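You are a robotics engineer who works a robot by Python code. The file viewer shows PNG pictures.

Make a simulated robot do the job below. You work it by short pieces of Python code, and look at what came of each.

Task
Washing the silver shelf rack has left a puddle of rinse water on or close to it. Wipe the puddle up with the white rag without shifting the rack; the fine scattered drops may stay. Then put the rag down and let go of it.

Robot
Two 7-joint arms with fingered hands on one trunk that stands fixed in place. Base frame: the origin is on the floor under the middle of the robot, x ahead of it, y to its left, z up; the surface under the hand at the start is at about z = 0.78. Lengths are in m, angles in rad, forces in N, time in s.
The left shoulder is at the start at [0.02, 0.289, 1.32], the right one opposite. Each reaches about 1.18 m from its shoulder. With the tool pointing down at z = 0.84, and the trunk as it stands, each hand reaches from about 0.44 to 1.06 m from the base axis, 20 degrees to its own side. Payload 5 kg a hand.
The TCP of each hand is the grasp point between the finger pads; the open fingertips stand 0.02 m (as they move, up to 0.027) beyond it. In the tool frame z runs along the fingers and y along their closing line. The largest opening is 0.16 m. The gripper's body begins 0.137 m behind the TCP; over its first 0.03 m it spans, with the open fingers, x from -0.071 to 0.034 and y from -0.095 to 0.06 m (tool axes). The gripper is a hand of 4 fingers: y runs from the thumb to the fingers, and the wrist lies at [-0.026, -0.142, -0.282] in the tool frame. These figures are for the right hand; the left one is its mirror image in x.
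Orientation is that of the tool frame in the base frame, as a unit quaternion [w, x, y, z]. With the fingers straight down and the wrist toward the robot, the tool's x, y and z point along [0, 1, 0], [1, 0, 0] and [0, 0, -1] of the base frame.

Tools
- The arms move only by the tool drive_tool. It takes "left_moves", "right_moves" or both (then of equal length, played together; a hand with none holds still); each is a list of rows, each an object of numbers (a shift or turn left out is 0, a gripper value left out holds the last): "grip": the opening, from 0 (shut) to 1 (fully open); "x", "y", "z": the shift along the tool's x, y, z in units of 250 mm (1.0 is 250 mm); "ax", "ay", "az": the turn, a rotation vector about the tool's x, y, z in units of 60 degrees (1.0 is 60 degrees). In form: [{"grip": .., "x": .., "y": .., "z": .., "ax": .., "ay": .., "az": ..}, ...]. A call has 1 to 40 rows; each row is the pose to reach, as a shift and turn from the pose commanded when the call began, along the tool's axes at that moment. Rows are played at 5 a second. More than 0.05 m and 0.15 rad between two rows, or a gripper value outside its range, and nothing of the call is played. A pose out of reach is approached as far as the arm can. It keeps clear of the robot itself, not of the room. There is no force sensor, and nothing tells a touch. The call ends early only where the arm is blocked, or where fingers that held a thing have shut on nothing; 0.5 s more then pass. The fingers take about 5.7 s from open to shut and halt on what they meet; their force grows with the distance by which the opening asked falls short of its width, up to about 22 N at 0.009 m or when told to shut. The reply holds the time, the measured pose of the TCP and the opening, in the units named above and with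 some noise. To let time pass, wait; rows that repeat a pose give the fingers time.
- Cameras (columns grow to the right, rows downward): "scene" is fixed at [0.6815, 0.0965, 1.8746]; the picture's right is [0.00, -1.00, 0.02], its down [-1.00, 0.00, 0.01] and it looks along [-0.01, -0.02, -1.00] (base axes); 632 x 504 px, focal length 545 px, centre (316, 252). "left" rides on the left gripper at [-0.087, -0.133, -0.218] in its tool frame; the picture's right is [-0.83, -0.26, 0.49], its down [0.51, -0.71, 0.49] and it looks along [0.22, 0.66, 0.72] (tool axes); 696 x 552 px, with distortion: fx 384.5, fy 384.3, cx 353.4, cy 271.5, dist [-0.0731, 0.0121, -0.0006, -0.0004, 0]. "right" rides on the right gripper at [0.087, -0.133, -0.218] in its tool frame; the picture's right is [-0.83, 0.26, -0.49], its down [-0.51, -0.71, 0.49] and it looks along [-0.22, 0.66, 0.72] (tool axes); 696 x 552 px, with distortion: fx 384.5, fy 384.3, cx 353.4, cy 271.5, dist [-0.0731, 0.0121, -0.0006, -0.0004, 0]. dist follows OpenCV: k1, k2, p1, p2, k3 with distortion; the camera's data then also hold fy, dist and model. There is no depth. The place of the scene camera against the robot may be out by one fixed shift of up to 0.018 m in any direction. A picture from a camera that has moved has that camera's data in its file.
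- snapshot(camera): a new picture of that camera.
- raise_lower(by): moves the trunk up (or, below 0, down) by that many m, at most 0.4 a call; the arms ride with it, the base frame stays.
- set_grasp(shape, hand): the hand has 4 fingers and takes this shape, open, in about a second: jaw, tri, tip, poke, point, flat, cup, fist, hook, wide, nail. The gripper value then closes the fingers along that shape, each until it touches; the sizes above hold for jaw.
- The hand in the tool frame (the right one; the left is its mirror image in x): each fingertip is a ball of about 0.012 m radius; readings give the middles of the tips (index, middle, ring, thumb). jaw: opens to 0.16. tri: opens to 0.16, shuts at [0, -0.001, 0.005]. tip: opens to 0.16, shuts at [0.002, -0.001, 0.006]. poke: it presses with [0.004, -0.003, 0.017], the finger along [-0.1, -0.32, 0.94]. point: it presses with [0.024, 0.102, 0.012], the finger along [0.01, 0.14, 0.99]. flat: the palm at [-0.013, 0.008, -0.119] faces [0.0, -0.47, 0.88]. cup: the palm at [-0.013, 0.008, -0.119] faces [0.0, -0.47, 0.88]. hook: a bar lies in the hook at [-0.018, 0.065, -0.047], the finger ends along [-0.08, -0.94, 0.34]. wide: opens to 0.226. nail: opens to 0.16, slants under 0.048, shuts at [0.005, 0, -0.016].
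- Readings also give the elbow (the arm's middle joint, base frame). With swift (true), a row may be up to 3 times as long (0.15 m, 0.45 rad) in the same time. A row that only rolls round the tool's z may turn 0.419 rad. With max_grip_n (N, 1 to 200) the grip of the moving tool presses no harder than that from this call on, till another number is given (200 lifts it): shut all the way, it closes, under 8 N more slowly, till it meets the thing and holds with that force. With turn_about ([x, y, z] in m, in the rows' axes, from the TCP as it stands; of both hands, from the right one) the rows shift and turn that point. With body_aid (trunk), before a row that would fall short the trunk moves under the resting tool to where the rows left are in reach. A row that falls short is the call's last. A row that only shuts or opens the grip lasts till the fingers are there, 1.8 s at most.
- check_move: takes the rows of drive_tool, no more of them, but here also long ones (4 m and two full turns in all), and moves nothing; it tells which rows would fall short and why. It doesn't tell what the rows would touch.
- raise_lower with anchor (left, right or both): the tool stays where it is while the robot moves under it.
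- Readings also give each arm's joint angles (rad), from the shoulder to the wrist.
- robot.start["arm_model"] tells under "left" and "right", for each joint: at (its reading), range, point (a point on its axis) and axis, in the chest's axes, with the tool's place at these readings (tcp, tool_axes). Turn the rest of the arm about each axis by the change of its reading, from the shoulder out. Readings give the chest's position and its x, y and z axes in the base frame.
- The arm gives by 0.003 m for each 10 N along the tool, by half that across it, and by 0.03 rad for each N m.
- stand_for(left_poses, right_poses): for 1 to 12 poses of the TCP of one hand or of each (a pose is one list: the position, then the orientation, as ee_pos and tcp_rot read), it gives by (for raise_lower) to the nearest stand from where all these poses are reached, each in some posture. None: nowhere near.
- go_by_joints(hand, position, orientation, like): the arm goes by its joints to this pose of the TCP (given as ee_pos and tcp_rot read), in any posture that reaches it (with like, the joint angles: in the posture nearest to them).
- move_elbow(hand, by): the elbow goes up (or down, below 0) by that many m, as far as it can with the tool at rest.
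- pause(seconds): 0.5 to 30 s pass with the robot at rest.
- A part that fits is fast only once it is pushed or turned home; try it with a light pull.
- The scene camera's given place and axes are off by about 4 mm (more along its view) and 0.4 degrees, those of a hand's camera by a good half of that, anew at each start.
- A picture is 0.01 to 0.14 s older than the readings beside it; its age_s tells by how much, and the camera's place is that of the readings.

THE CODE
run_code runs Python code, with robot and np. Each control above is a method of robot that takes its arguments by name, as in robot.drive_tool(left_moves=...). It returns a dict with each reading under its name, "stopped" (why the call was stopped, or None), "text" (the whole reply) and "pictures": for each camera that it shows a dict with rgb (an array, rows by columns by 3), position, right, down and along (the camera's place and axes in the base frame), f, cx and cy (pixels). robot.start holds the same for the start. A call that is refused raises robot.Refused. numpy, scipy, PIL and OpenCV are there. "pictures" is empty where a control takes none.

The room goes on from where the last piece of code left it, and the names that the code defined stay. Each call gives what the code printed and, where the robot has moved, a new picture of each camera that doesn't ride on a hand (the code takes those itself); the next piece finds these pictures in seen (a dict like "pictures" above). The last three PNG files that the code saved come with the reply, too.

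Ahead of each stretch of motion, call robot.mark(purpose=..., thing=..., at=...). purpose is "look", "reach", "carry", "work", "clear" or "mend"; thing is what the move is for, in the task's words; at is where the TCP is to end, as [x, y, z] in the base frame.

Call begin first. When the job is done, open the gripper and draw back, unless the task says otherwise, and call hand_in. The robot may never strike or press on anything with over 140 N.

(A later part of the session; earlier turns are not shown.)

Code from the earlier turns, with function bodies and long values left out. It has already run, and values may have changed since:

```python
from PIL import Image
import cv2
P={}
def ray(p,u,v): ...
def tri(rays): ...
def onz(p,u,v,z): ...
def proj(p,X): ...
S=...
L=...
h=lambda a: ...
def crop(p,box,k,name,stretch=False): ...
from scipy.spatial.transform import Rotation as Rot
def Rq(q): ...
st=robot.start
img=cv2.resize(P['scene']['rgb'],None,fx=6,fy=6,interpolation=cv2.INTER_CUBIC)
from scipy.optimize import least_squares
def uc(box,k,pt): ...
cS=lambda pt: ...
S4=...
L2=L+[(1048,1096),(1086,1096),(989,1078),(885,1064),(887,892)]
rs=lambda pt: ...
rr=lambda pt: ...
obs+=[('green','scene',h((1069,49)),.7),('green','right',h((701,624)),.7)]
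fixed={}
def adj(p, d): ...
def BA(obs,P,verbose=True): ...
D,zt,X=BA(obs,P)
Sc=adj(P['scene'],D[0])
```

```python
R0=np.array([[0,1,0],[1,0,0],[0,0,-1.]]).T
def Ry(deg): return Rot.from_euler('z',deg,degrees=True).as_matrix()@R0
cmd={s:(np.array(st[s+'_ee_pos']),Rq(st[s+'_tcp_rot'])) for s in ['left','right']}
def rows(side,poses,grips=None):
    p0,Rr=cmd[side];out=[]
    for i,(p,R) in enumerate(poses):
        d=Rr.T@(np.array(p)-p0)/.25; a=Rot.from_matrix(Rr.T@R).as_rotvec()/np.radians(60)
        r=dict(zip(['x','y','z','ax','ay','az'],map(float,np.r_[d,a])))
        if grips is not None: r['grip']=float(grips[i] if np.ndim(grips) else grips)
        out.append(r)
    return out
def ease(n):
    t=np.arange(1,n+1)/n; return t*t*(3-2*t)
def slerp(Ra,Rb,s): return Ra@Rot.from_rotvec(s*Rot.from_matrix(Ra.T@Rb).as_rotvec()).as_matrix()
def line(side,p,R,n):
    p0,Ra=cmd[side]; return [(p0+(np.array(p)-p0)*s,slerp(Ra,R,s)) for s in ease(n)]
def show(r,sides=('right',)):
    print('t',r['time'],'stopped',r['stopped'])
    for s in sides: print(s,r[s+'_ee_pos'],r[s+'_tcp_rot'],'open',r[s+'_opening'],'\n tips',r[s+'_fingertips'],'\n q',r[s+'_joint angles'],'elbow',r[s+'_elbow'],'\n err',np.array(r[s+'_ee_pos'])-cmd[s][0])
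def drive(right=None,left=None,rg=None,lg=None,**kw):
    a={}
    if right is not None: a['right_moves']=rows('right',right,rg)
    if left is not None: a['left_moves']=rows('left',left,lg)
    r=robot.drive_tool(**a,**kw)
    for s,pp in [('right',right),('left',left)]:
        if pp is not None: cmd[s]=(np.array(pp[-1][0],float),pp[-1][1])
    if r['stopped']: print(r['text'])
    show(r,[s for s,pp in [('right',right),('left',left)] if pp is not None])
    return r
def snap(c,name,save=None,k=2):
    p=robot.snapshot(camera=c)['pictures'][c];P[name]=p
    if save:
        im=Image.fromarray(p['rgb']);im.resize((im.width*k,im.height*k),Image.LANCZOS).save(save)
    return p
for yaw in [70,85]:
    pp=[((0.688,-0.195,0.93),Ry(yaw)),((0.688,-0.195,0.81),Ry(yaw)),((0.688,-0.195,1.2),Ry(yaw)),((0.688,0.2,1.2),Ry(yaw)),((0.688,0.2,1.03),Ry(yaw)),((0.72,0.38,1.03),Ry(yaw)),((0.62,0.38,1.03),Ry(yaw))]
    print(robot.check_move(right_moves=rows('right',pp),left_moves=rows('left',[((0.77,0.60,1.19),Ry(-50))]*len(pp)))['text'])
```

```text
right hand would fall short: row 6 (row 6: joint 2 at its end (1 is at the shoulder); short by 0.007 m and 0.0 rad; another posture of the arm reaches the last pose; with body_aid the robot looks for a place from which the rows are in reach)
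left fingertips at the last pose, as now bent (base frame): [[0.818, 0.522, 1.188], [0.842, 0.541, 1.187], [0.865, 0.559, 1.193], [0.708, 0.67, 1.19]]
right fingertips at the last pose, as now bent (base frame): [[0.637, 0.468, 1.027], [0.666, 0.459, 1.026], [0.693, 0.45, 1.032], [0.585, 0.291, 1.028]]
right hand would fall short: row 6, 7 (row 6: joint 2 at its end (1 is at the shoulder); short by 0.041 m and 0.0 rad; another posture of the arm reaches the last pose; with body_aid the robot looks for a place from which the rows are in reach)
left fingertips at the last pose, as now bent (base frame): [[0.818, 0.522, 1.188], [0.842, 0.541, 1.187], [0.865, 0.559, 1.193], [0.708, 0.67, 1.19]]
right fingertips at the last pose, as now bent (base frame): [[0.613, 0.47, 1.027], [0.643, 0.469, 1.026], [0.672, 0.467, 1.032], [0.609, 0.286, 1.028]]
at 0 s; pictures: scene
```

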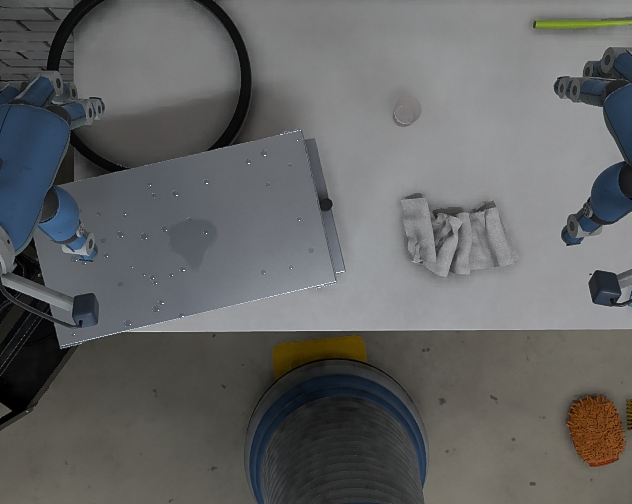

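```python
for yaw in [20,40,55,70,80]:
  for ymax in [0.34,0.37,0.40]:
    pp=[((0.688,-0.195,0.93),Ry(80)),((0.688,-0.195,0.81),Ry(80)),((0.688,-0.195,1.2),Ry(80)),((0.688,0.2,1.2),Ry(yaw)),((0.688,0.2,1.03),Ry(yaw)),((0.73,ymax,1.03),Ry(yaw)),((0.62,ymax,1.03),Ry(yaw)),((0.62,0.2,1.03),Ry(yaw))]
    print(yaw,ymax,robot.check_move(right_moves=rows('right',pp))['text'].split('\n')[0][:200])
print(robot.check_move(right_moves=rows('right',pp)))
```

```text
20 0.34 every row is in reach
20 0.37 right hand would fall short: row 6 (row 6: joint 2 at its end (1 is at the shoulder); short by 0.006 m and 0.0 rad; another posture of the arm reaches the last pose; with body_aid the robot looks for 
20 0.4 right hand would fall short: row 6, 7 (row 6: joint 2 at its end (1 is at the shoulder); short by 0.033 m and 0.0 rad; another posture of the arm reaches the last pose; with body_aid the robot looks f
40 0.34 every row is in reach
40 0.37 every row is in reach
40 0.4 right hand would fall short: row 6 (row 6: joint 2 at its end (1 is at the shoulder); short by 0.014 m and 0.0 rad; another posture of the arm reaches the last pose; with body_aid the robot looks for 
55 0.34 every row is in reach
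55 0.37 every row is in reach
55 0.4 right hand would fall short: row 6 (row 6: joint 2 at its end (1 is at the shoulder); short by 0.015 m and 0.0 rad; another posture of the arm reaches the last pose; with body_aid the robot looks for 
70 0.34 every row is in reach
70 0.37 right hand would fall short: row 6 (row 6: joint 2 at its end (1 is at the shoulder); short by 0.007 m and 0.0 rad; another posture of the arm reaches the last pose; with body_aid the robot looks for 
70 0.4 right hand would fall short: row 6, 7 (row 6: joint 2 at its end (1 is at the shoulder); short by 0.034 m and 0.0 rad; another posture of the arm reaches the last pose; with body_aid the robot looks f
80 0.34 every row is in reach
80 0.37 right hand would fall short: row 6 (row 6: joint 2 at its end (1 is at the shoulder); short by 0.028 m and 0.0 rad; another posture of the arm reaches the last pose; with body_aid the robot looks for 
80 0.4 right hand would fall short: row 6, 7 (row 6: joint 2 at its end (1 is at the shoulder); short by 0.048 m and 0.0 rad; another posture of the arm reaches the last pose; with body_aid the robot looks f
{'stopped': None, 'text': 'right hand would fall short: row 6, 7 (row 6: joint 2 at its end (1 is at the shoulder); short by 0.048 m and 0.0 rad; another posture of the arm reaches the last pose; with body_aid the robot looks for a place from which the rows are in reach)\nright fingertips at the last pose, as now bent (base frame): [[0.622, 0.29, 1.026], [0.651, 0.286, 1.026], [0.68, 0.282, 1.032], [0.601, 0.107, 1.028]]', 'right hand would fall short': 'row 6, 7 (row 6: joint 2 at its end (1 is at the shoulder); short by 0.048 m and 0.0 rad; another posture of the arm reaches the last pose; with body_aid the robot looks for a place from which the rows are in reach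)', 'right fingertips at the last pose, as now bent (base frame)': [[0.622, 0.29, 1.026], [0.651, 0.286, 1.026], [0.68, 0.282, 1.032], [0.601, 0.107, 1.028]], 'pictures': {}}
at 0 s; pictures: scene
```

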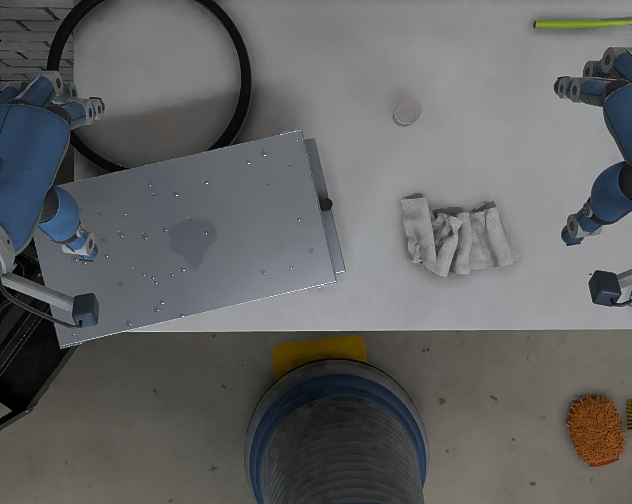

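```python
robot.mark(purpose='reach',thing='white rag',at=[0.688,-0.193,0.81])
n=15
pp=line('right',(0.688,-0.193,0.92),Ry(80),n)
r=drive(right=pp,rg=np.linspace(1,0.72,n))
snap('right','right1','a.png');snap('scene','scene1')
```

```text
t 4.3 stopped None
right [0.686, -0.1938, 0.92] [0.001, 0.087, 0.996, 0.0] open 0.1173 
 tips [[0.011, 0.07, 0.0061], [-0.0184, 0.0703, 0.0062], [-0.0482, 0.0717, 0.0006], [0.0002, -0.0717, 0.0055]] 
 q [1.925, 0.623, 0.73, 1.531, -0.435, -0.609, -1.285] elbow [0.3826, -0.5327, 1.428] 
 err [-0.002  -0.0008  0.    ]
at 4 s; pictures: scene, a.png
```

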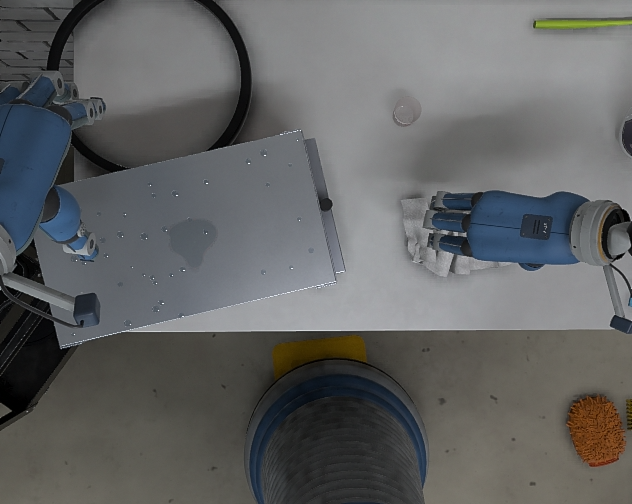

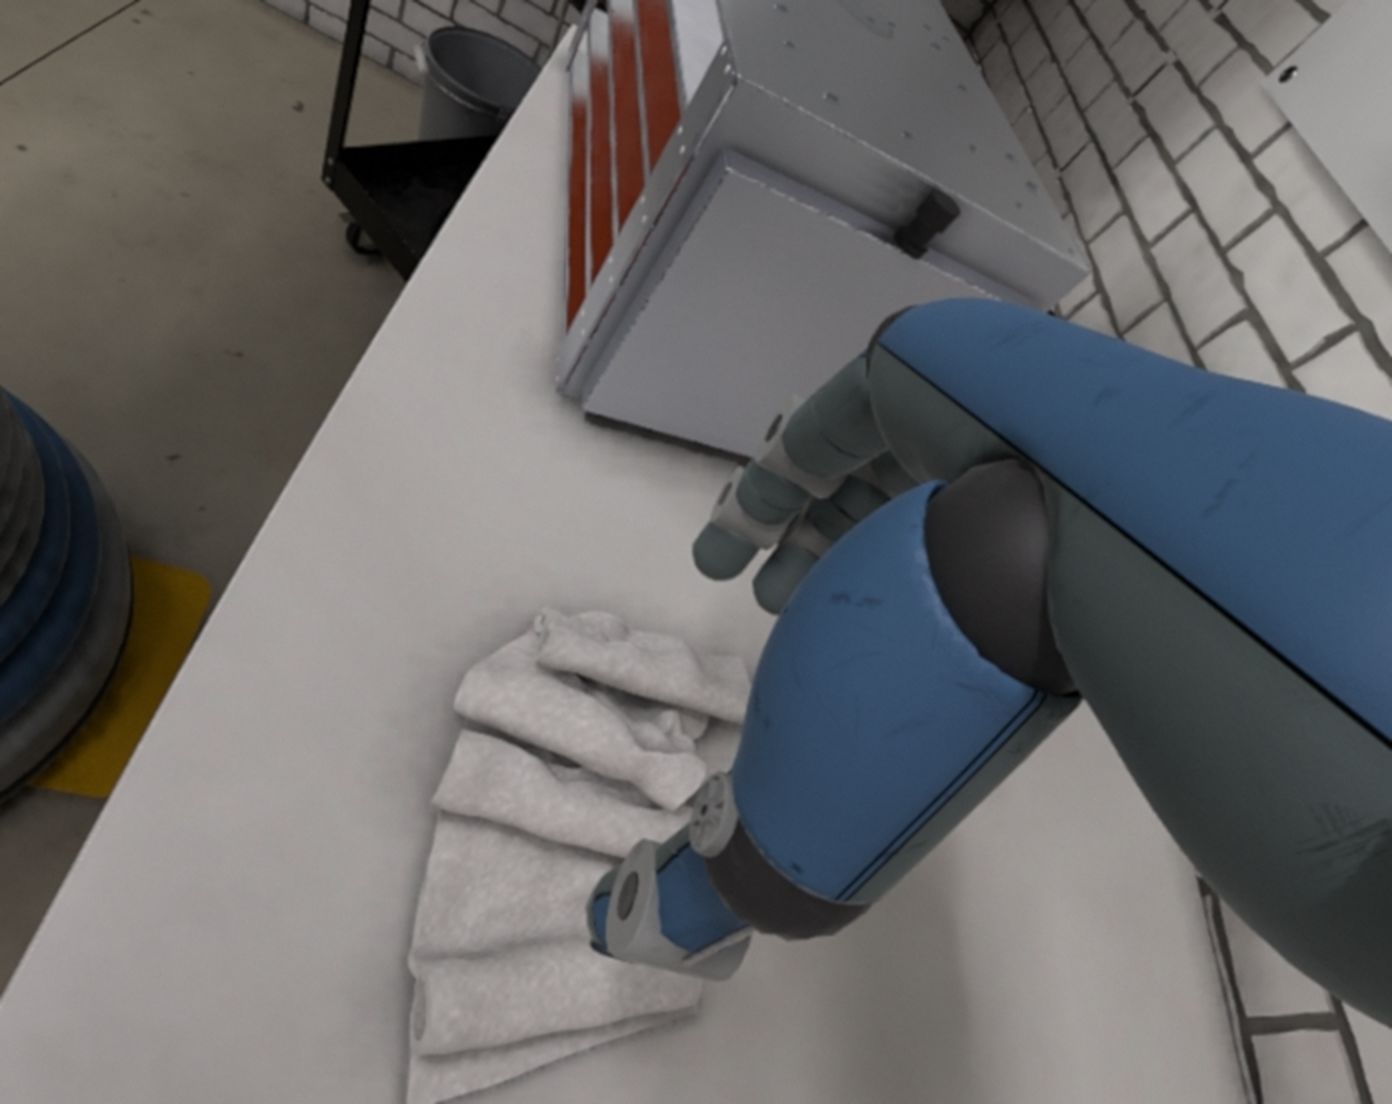

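```python
crop(P['right1'],(340,0,560,170),6,'a.png',True)
crop(P['right1'],(190,290,390,552),5,'b.png',True)
```

```text
at 4 s; pictures: a.png, b.png
```

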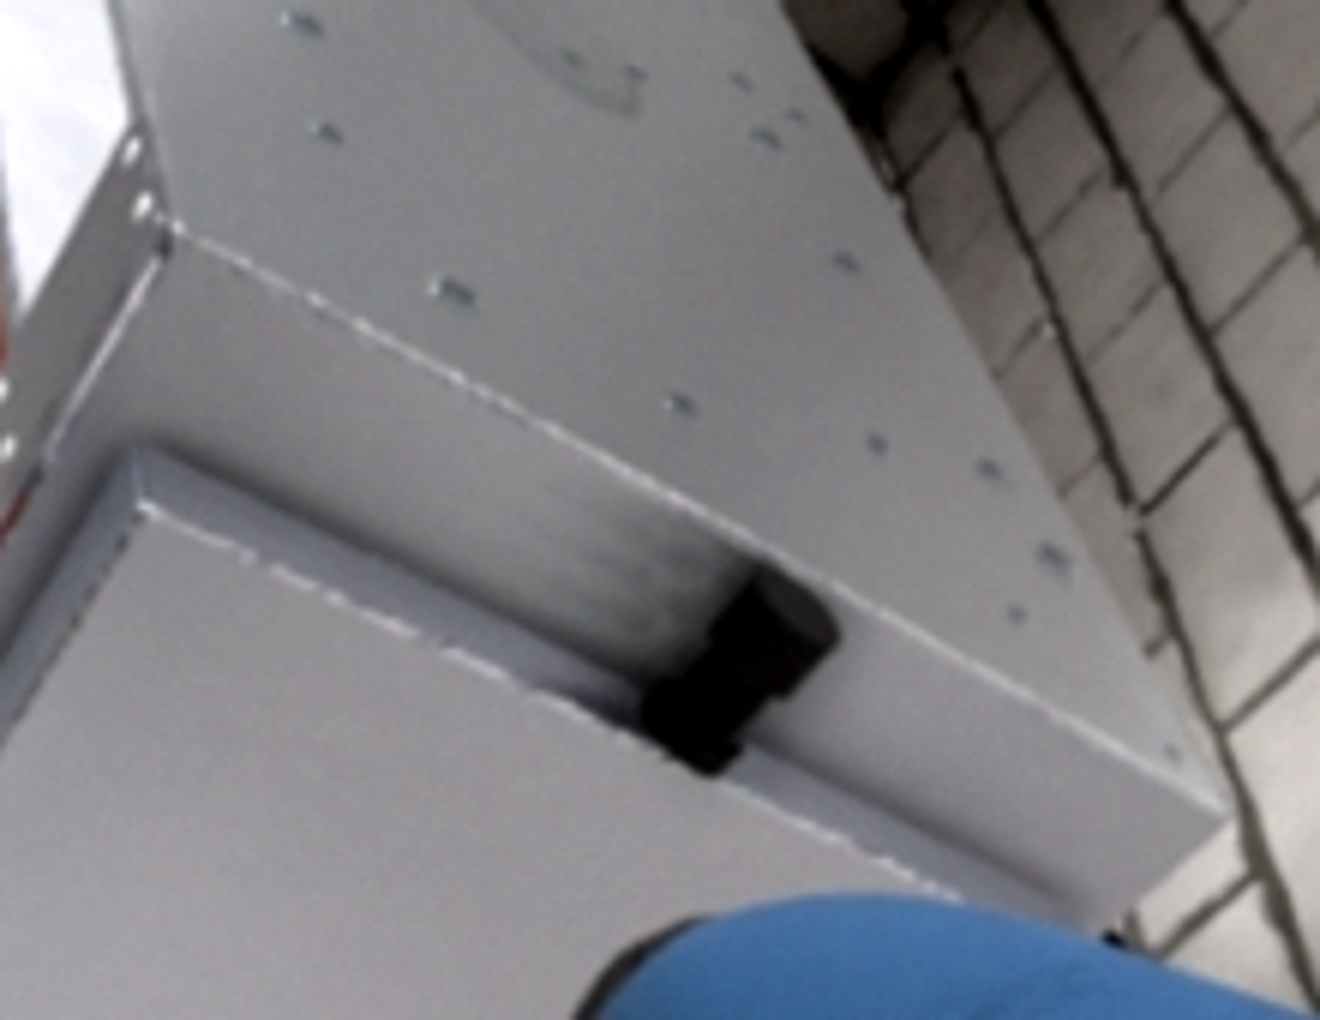

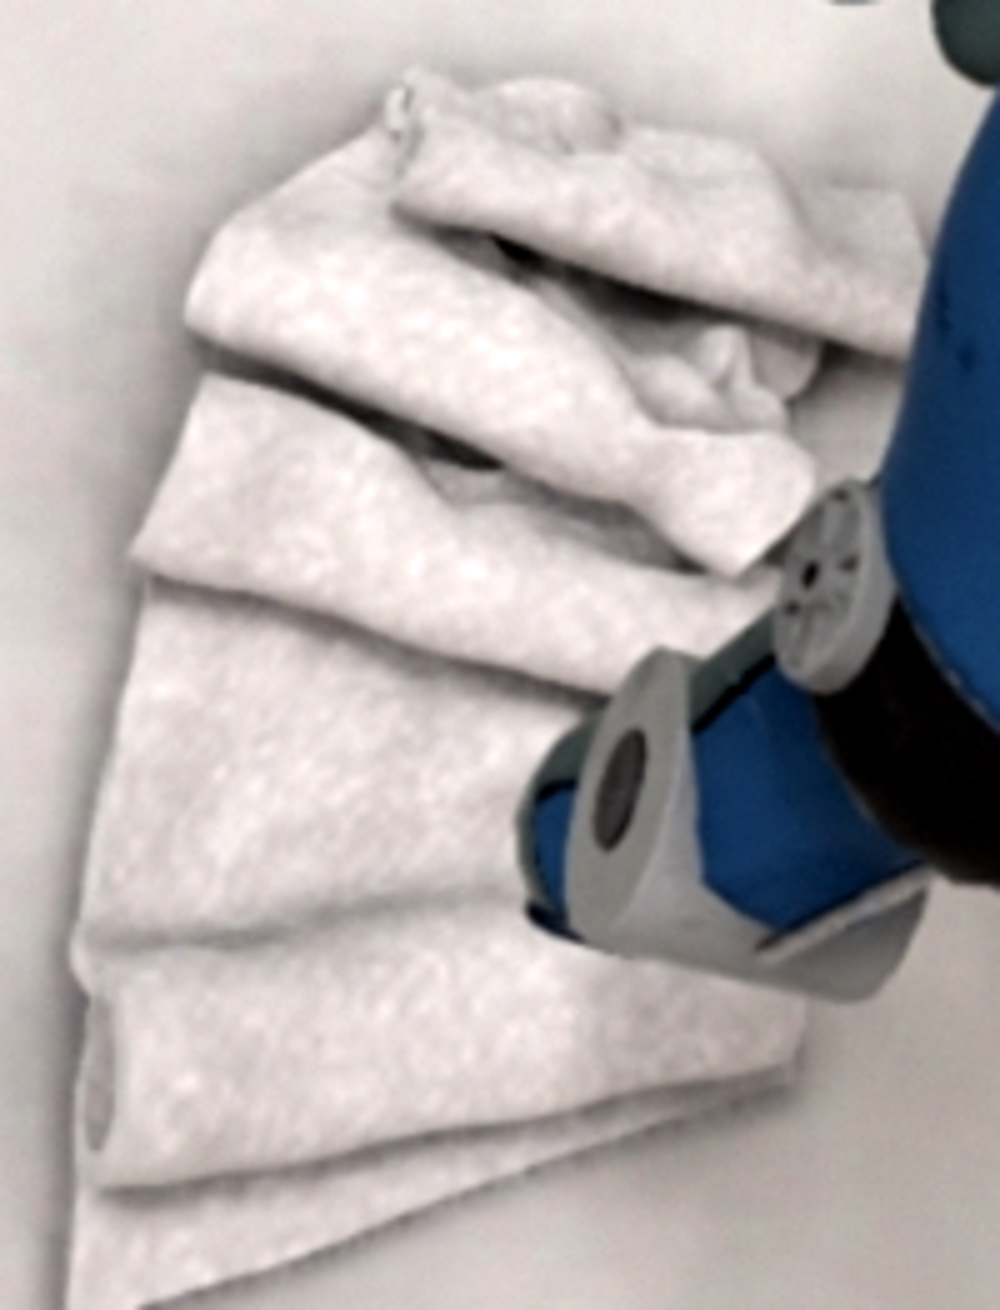

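```python
a1=lambda pt:uc((340,0),6,pt); b1=lambda pt:uc((190,290),5,pt)
for n,pt in dict(top0=(1053,557),top1=(988,467),top2=(1016,613),top3=(876,443),top4=(846,263),top5=(766,139),top6=(795,116),top7=(740,80),top8=(572,60),top9=(635,73),top15=(1172,751),top16=(1232,810)).items(): obs.append((n,'right1',a1(pt),.6))
for n,s,pt in [('top30',(1164,561),(453,292)),('top31',(1118,435),(679,405)),('top32',(1085,630),(325,132)),('top33',(974,648),(300,22)),('top34',(1265,688),(176,230)),('bar2',(1303,646),(143,508)),('knob',(1224,378),(797,600))]:
    obs+=[(n,'scene',cS(s),.6),(n,'right1',a1(pt),.6)]
for n,pt in dict(rag0=(905,192),rag2=(735,577),rag3=(393,205),rag4=(412,68)).items(): obs.append((n,'right1',b1(pt),1))
for n,s,pt in [('rag20',(718,833),(130,553)),('rag21',(535,853),(185,318)),('rag22',(918,782),(70,955))]:
    obs+=[(n,'scene',rs(s),.8),(n,'right1',b1(pt),1)]
D,zt,X=BA(obs,P)
Sc=adj(P['scene'],D[0]);R1=adj(P['right1'],D[2])
# table front edge
def edge_sub(g):
    d=np.abs(np.diff(g));i=d.argmax();w=d[max(i-2,0):i+3];return (np.arange(max(i-2,0),max(i-2,0)+len(w))*w).sum()/w.sum()+.5
gs=P['scene']['rgb'].astype(float).mean(2); g1=P['right1']['rgb'].astype(float).mean(2)
es=[(u,322+edge_sub(gs[322:337,u-3:u+4].mean(1))) for u in range(190,560,20)]
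o=Sc['position'];ds=np.array([ray(Sc,*e)[1] for e in es]);nrm=np.linalg.svd(ds)[2][-1]
for v in range(40,480,40):
    ug=int(np.interp(v,[15,140,240,400,500],[285,204,143,53,0]))
    lo=max(ug-10,0);u=lo+edge_sub(g1[v,lo:ug+10]);o1,d1=ray(R1,u,v);print(u,v,o1+d1*((o-o1)@nrm)/(d1@nrm))
```

```text
rms 0.4221001751857046 max 1.4453453924786388
[[-0.0123  0.0019  0.0017 -0.0016  0.0014 -0.0002]
 [-0.0023 -0.0005 -0.0003  0.0013 -0.0006  0.0009]
 [ 0.0029  0.0026 -0.002  -0.0002 -0.0007  0.0027]]
ztop 1.0068735128117816 0.002410800535347718
bar [0.8563 0.0892 0.9741] 0.003875471882108941
bar2 [0.637  0.0385 0.974 ] 0.0024829274085849578
green [ 1.128  -0.3613  0.7721] 0.00817338879288066
knob [0.745  0.0725 1.0051] 0.0024507035467005033
rag0 [ 0.771  -0.0863  0.7848] 0.003892462609600417
rag1 [ 0.7729 -0.132   0.8066] 0.008234328926596698
rag10 [ 0.7015 -0.1784  0.8394] 0.009571210552072879
rag2 [ 0.7251 -0.1996  0.8196] 0.0038916951546100038
rag20 [ 0.6226 -0.2198  0.8037] 0.004582368459992974
rag21 [ 0.6193 -0.1759  0.7993] 0.004241910615256565
rag22 [ 0.6352 -0.2775  0.7818] 0.005559883268008528
rag3 [ 0.6471 -0.1497  0.8163] 0.003721591007420384
rag4 [ 0.6476 -0.1076  0.7947] 0.003800468646774185
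rag5 [ 0.7428 -0.2148  0.811 ] 0.011212688023196565
rag6 [ 0.7548 -0.2702  0.8095] 0.012378958312822031
rag7 [ 0.7678 -0.267   0.8037] 0.012094040764957664
rag8 [ 0.7367 -0.1751  0.8238] 0.00930194529263772
rag9 [ 0.6831 -0.1167  0.8008] 0.008296096412860122
top16 [0.8631 0.1119 1.006 ] 0.002492896672097454
267.1840579710145 40 [0.502  0.475  0.7465]
241.19667318982388 80 [0.5065 0.2648 0.7719]
216.20859538784066 120 [0.5071 0.1449 0.7738]
191.78528528528528 160 [0.5072 0.0552 0.7728]
167.63953488372093 200 [ 0.508  -0.021   0.7765]
144.03898305084746 240 [ 0.5083 -0.0816  0.7778]
120.57926829268293 280 [ 0.5096 -0.1356  0.785 ]
97.64138817480719 320 [ 0.5104 -0.1798  0.7893]
75.21988795518207 360 [ 0.5108 -0.2169  0.7911]
53.403133903133906 400 [ 0.5105 -0.2487  0.7888]
31.727118644067797 440 [ 0.5106 -0.2777  0.7889]
at 4 s; pictures: none, as the robot has not moved
```

```python
robot.mark(purpose='reach',thing='white rag',at=[0.688,-0.193,0.805])
pp=line('right',(0.688,-0.193,0.805),Ry(80),7)
g=[0.72]*7+[0.36,0.0,0.0]
pp+= [pp[-1]]*3
r=drive(right=pp,rg=g)
snap('right','right2','a.png')
```

```text
t 7.4 stopped None
right [0.6878, -0.1907, 0.8093] [-0.001, 0.088, 0.996, 0.005] open 0.0477 
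 tips [[0.0099, 0.0319, 0.0047], [-0.0194, 0.0348, 0.0045], [-0.048, 0.0343, 0.0002], [0.0003, -0.0262, 0.0024]] 
 q [1.703, 0.595, 0.782, 1.417, -0.421, -0.539, -1.407] elbow [0.403, -0.5187, 1.3468] 
 err [-0.0002  0.0023  0.0043]
at 8 s; pictures: scene, a.png
```

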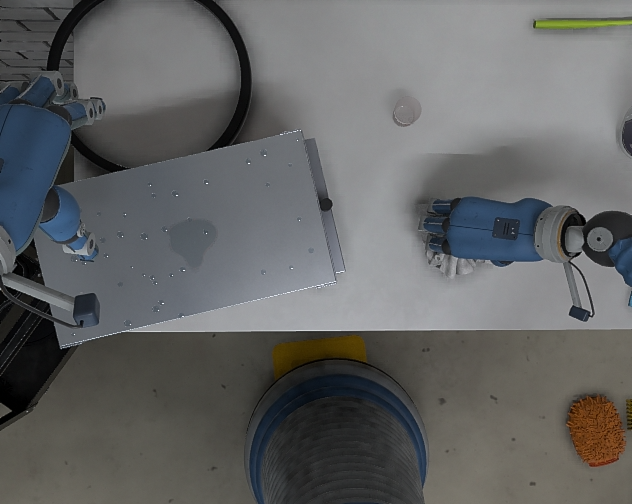

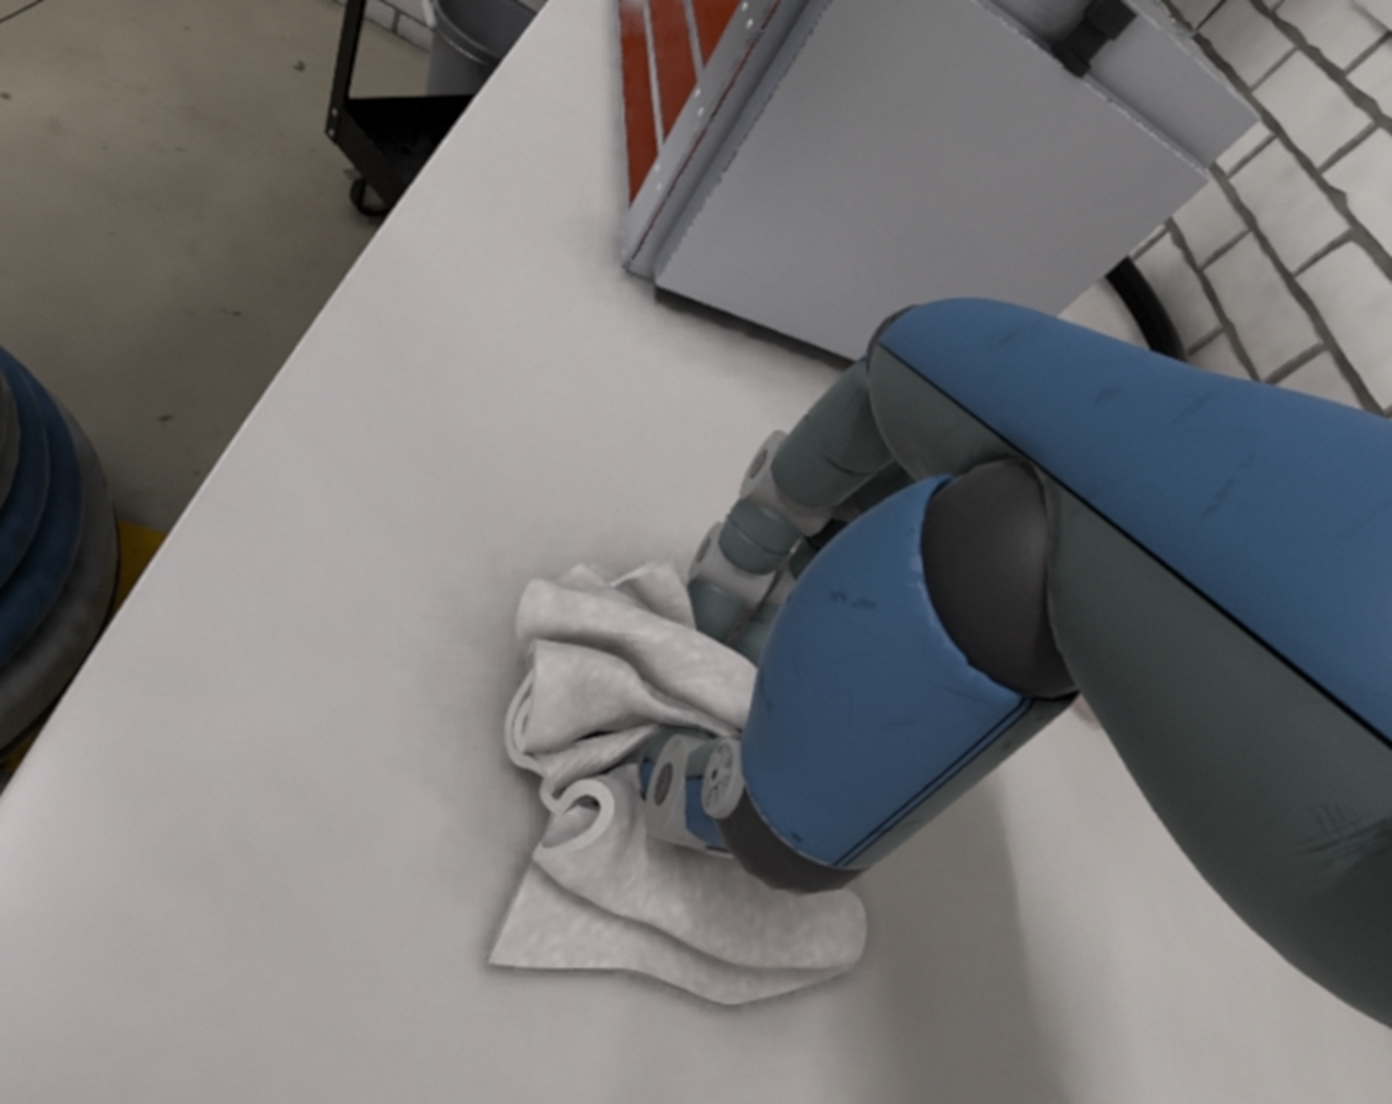

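```python
r=robot.snapshot(camera='right');print(r['text'])
```

```text
taken
at 8 s; pictures: none, as the robot has not moved
```

```python
p=snap('left','left1')
img=cv2.resize(p['rgb'],None,fx=2,fy=2,interpolation=cv2.INTER_CUBIC)
img=(255*(img/255.)**0.6).astype(np.uint8)
for X_ in [[0.818,0.522,1.188],[0.865,0.559,1.193],[0.708,0.67,1.19],[0.77,0.6,1.19]]:
    u,v=proj(p,X_)[0]*2;print(u,v);cv2.circle(img,(int(u),int(v)),10,(255,0,0),2)
Image.fromarray(img).save('a.png')
for pt in [(237,903),(163,950),(480,1100),(550,965)]:
    print(pt,[onz(p,*h(pt),z) for z in (0.8,1.0,1.15)])
print(tri([ray(P['right1'],*h((330,178))),ray(P['right2'],*h((331,133))),ray(Sc,*h((60,820)))]))
```

```text
368.02018722572205 730.4424276137136
304.56634000700956 673.6713234543187
91.49850604163157 1140.2345274383256
226.26291314735414 914.9039973255772
(237, 903) [array([1.0534, 1.1873, 0.8   ]), array([0.9096, 0.8831, 1.    ]), array([0.8017, 0.6549, 1.15  ])]
(163, 950) [array([1.0454, 1.3306, 0.8   ]), array([0.9043, 0.9773, 1.    ]), array([0.7984, 0.7124, 1.15  ])]
(480, 1100) [array([0.7529, 0.8279, 0.8   ]), array([0.7118, 0.6466, 1.    ]), array([0.6811, 0.5107, 1.15  ])]
(550, 965) [array([0.8326, 0.7378, 0.8   ]), array([0.7643, 0.5874, 1.    ]), array([0.7131, 0.4745, 1.15  ])]
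(array([0.1667, 0.9698, 0.138 ]), [np.float64(0.004736382250090756), np.float64(0.001827927493751672), np.float64(0.005942586943434108)])
at 8 s; pictures: a.png
```

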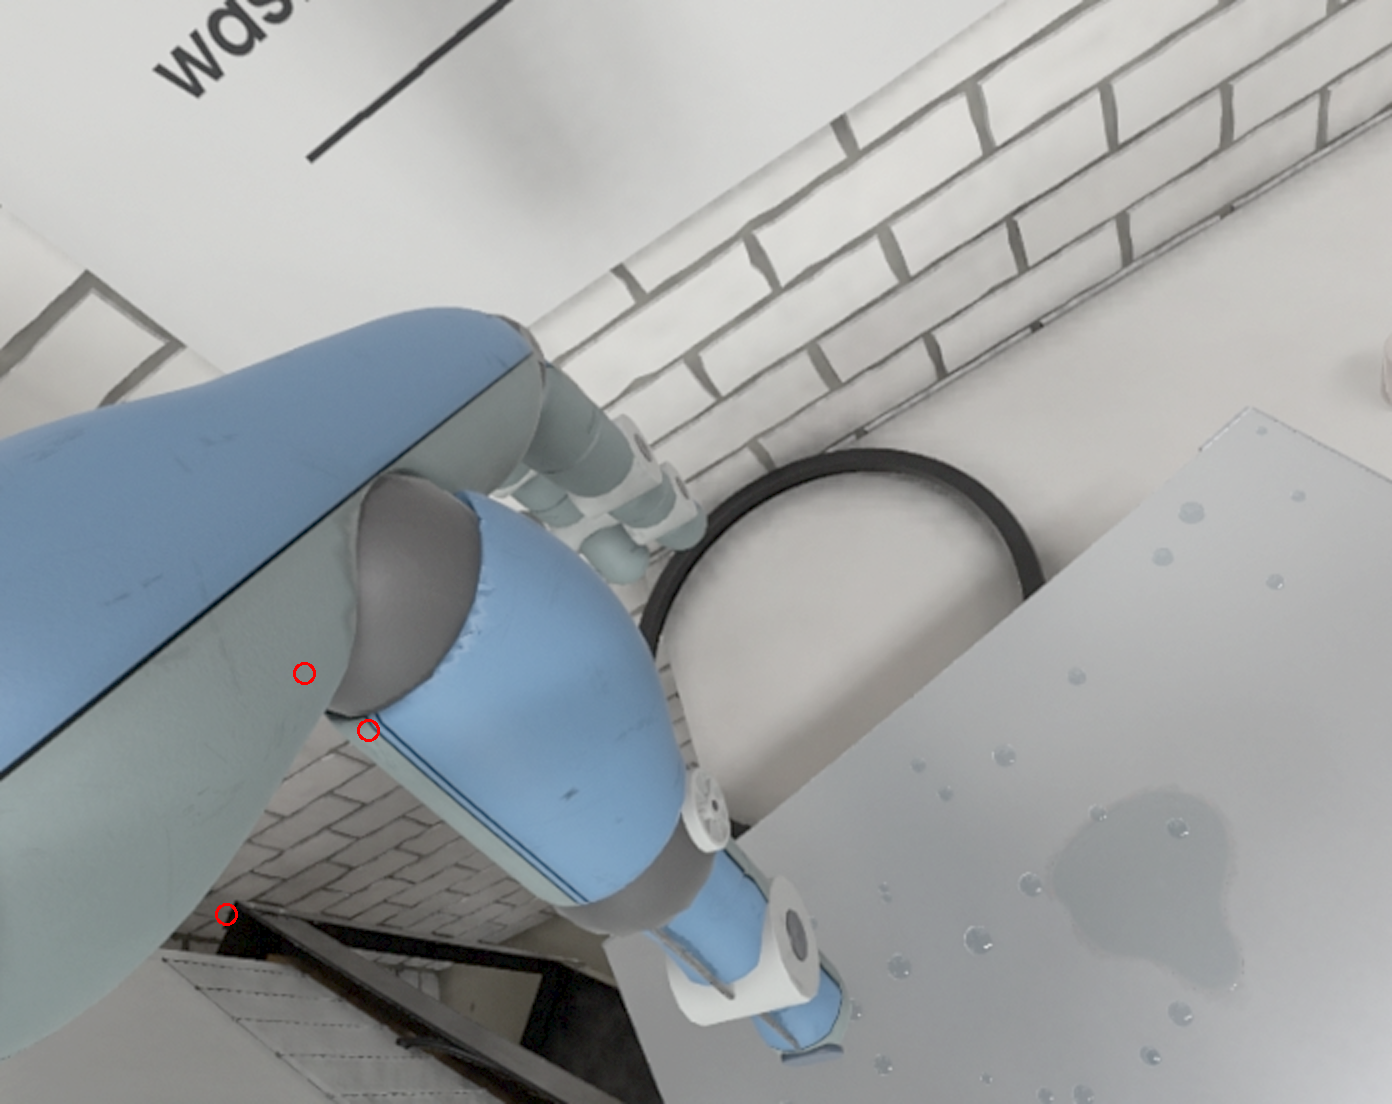

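```python
robot.mark(purpose='carry',thing='white rag',at=[0.685,0.19,1.04])
n=15
p0,Ra=cmd['right']
pp=[]
for s in ease(n):
    pp.append((np.array([0.688,-0.193+0.08*s**3,0.805+(1.17-0.805)*s]),Ry(80-25*s**2)))
ll=line('left',(0.77,0.60,1.19),Ry(-50),n)
r=drive(right=pp,left=ll,rg=0.0)
snap('right','right3','a.png');snap('left','left3','b.png');_=snap('scene','scene3')
```

```text
time: 10.7
left_ee_pos: [0.7695, 0.5271, 1.1809]
left_tcp_rot: [0.002, 0.887, 0.461, 0.001]
left_opening: 0.1596
left_shape: jaw
left_fingertips: [[-0.011, 0.0916, 0.0051], [0.0188, 0.0921, 0.0054], [0.0481, 0.0933, 0.0005], [0.0006, -0.0932, 0.0034]]
left_joint angles: [2.454, 0.796, 0.323, 1.26, -0.347, -0.827, -0.867]
left_elbow: [0.2479, 0.6026, 1.5481]
right_ee_pos: [0.6854, -0.1678, 1.0512]
right_tcp_rot: [0.0, 0.183, 0.983, 0.004]
right_opening: 0.0232
right_shape: jaw
right_fingertips: [[0.0115, 0.0233, 0.0065], [-0.0183, 0.0224, 0.0067], [-0.0486, 0.0211, 0.0008], [-0.0011, -0.0255, 0.0039]]
right_joint angles: [2.224, 0.578, 0.614, 1.674, -0.377, -0.538, -0.998]
right_elbow: [0.3459, -0.5172, 1.5334]
left joints allow a turn about the tool's z of: [0.873, -2.967]
right joints allow a turn about the tool's z of: [1.396, -2.443]
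trunk travel left (down, up): [-0.322, 0.368]
chest position: [0.0111, -0.0004, 1.3187]
chest axes: [[1.0, 0.0005, -0.0088], [-0.0005, 1.0, 0.0002], [0.0088, -0.0002, 1.0]]
stopped in row 11 (left hand): the arm was blocked; the commanded pose is now the measured one
t 10.7 stopped stopped in row 11 (left hand): the arm was blocked; the commanded pose is now the measured one
right [0.6854, -0.1678, 1.0512] [0.0, 0.183, 0.983, 0.004] open 0.0232 
 tips [[0.0115, 0.0233, 0.0065], [-0.0183, 0.0224, 0.0067], [-0.0486, 0.0211, 0.0008], [-0.0011, -0.0255, 0.0039]] 
 q [2.224, 0.578, 0.614, 1.674, -0.377, -0.538, -0.998] elbow [0.3459, -0.5172, 1.5334] 
 err [-0.0026 -0.0548 -0.1188]
left [0.7695, 0.5271, 1.1809] [0.002, 0.887, 0.461, 0.001] open 0.1596 
 tips [[-0.011, 0.0916, 0.0051], [0.0188, 0.0921, 0.0054], [0.0481, 0.0933, 0.0005], [0.0006, -0.0932, 0.0034]] 
 q [2.454, 0.796, 0.323, 1.26, -0.347, -0.827, -0.867] elbow [0.2479, 0.6026, 1.5481] 
 err [-0.0005 -0.0729 -0.0091]
at 12 s; pictures: scene, a.png, b.png
```

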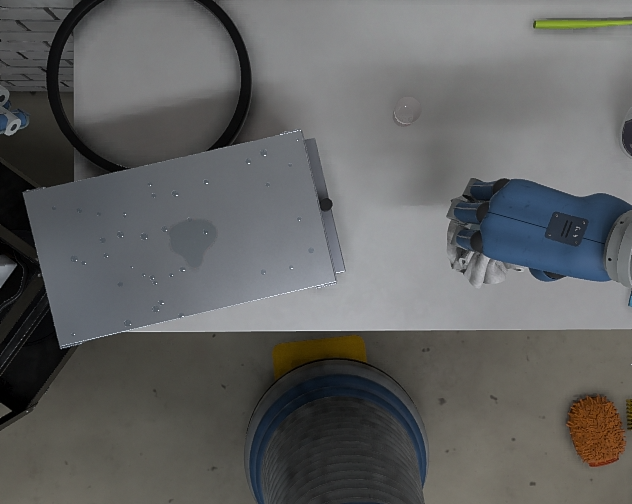

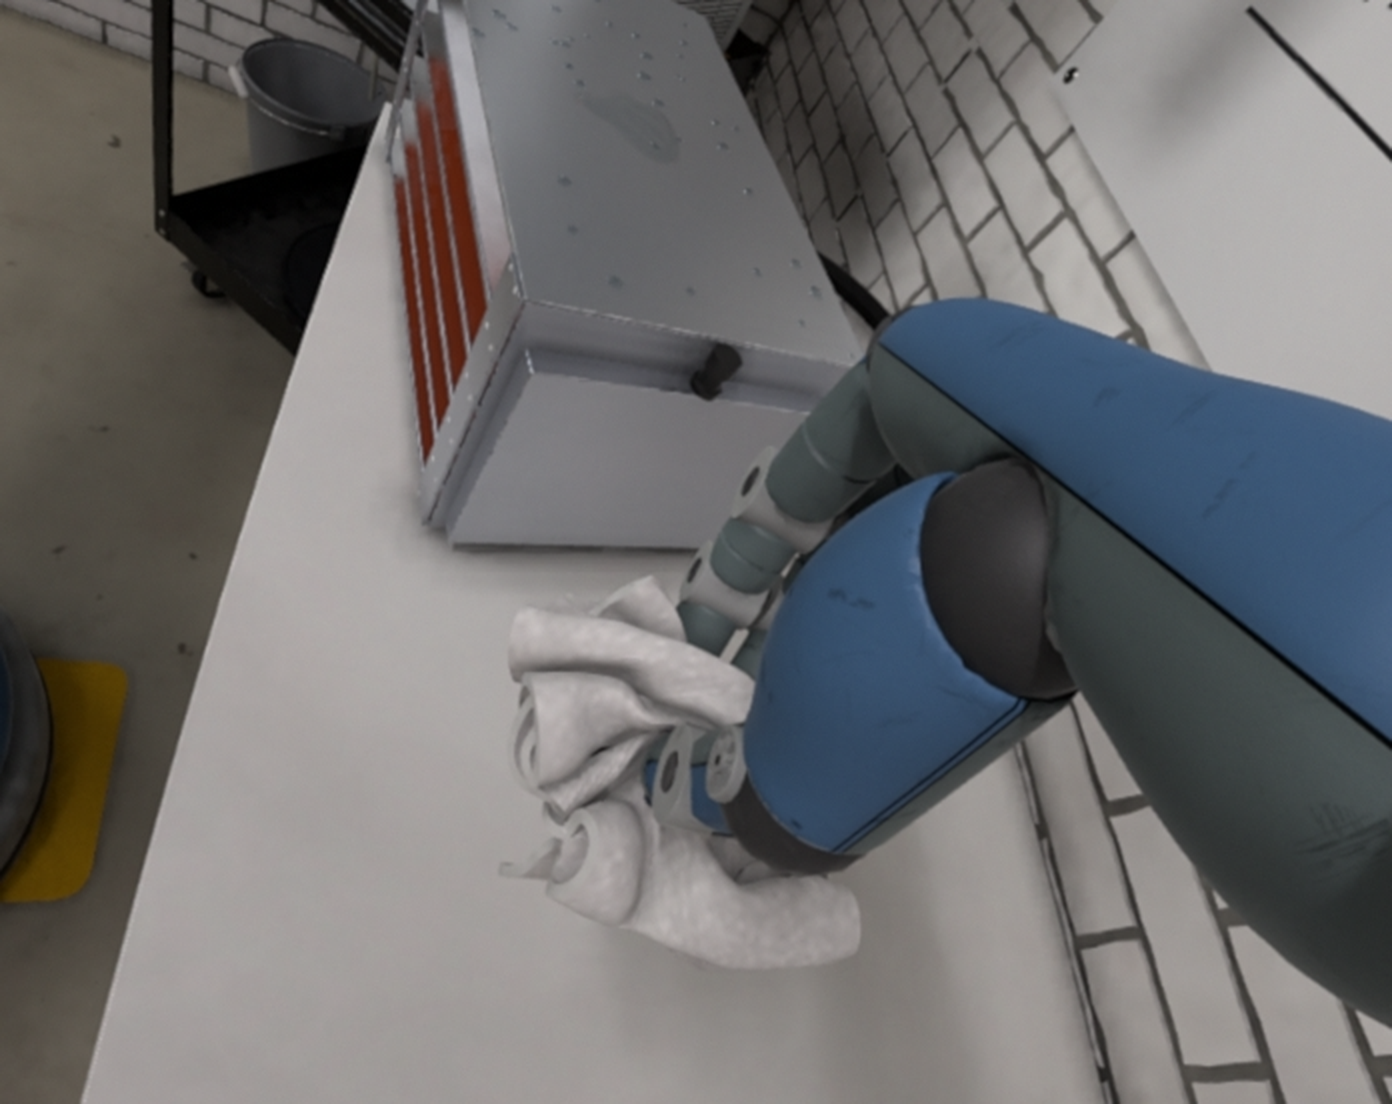

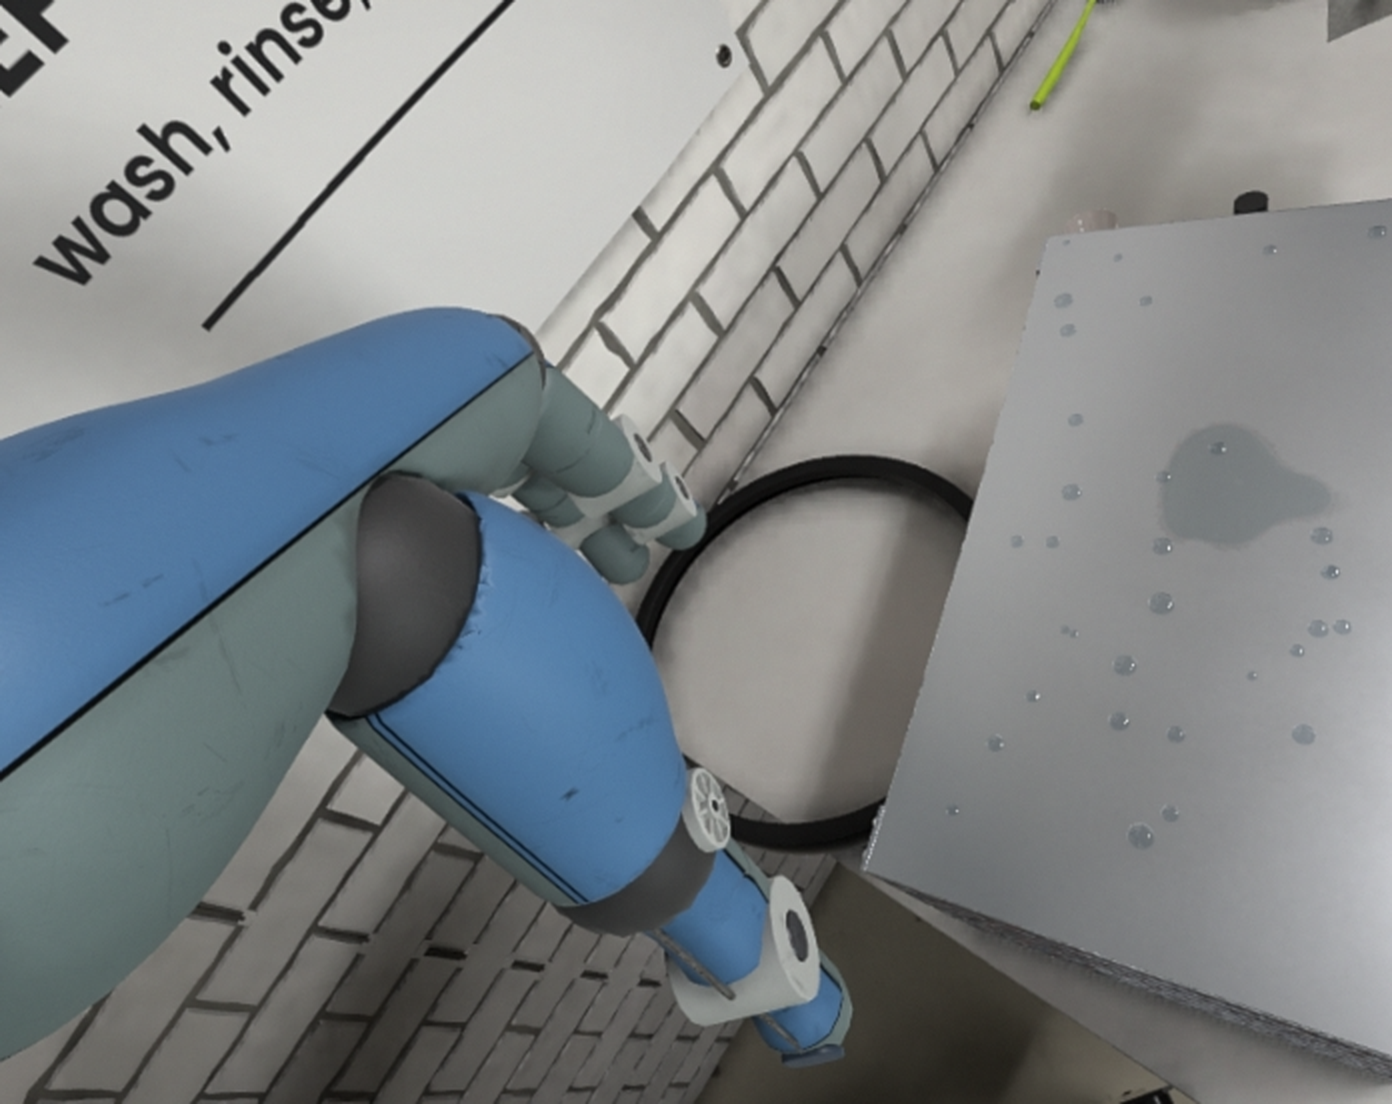

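```python
for s in ['left','right']: cmd[s]=(np.array(r[s+'_ee_pos']),Rq(r[s+'_tcp_rot']))
def cropg(p,box,k,g=0.5):
    a=p['rgb'][box[1]:box[3],box[0]:box[2]]
    return cv2.resize((255*(a/255.)**g).astype(np.uint8),None,fx=k,fy=k,interpolation=cv2.INTER_CUBIC)
Image.fromarray(np.hstack([cropg(P['scene'],(0,60,130,460),3),cropg(P['scene3'],(0,60,130,460),3)])).save('a.png')
Image.fromarray(cropg(P['right3'],(60,0,420,190),4)).save('b.png')
d=np.abs(cv2.GaussianBlur(P['scene']['rgb'].astype(float),(3,3),0)-cv2.GaussianBlur(P['scene3']['rgb'].astype(float),(3,3),0)).mean(2)
Image.fromarray(np.clip(d*6,0,255).astype(np.uint8)).resize((1264,1008)).save('c.png')
print(P['left3']['position'],P['right3']['position'])
print(robot.check_move(left_moves=rows('left',line('left',(0.77,0.60,1.19),Ry(-50),6)))['text'])
```

```text
[0.6081 0.5311 1.4012] [ 0.5563 -0.2611  1.2682]
every row is in reach
left fingertips at the last pose, as now bent (base frame): [[0.818, 0.522, 1.188], [0.84, 0.541, 1.187], [0.863, 0.559, 1.194], [0.706, 0.67, 1.191]]
at 12 s; pictures: scene, a.png, b.png, c.png
```

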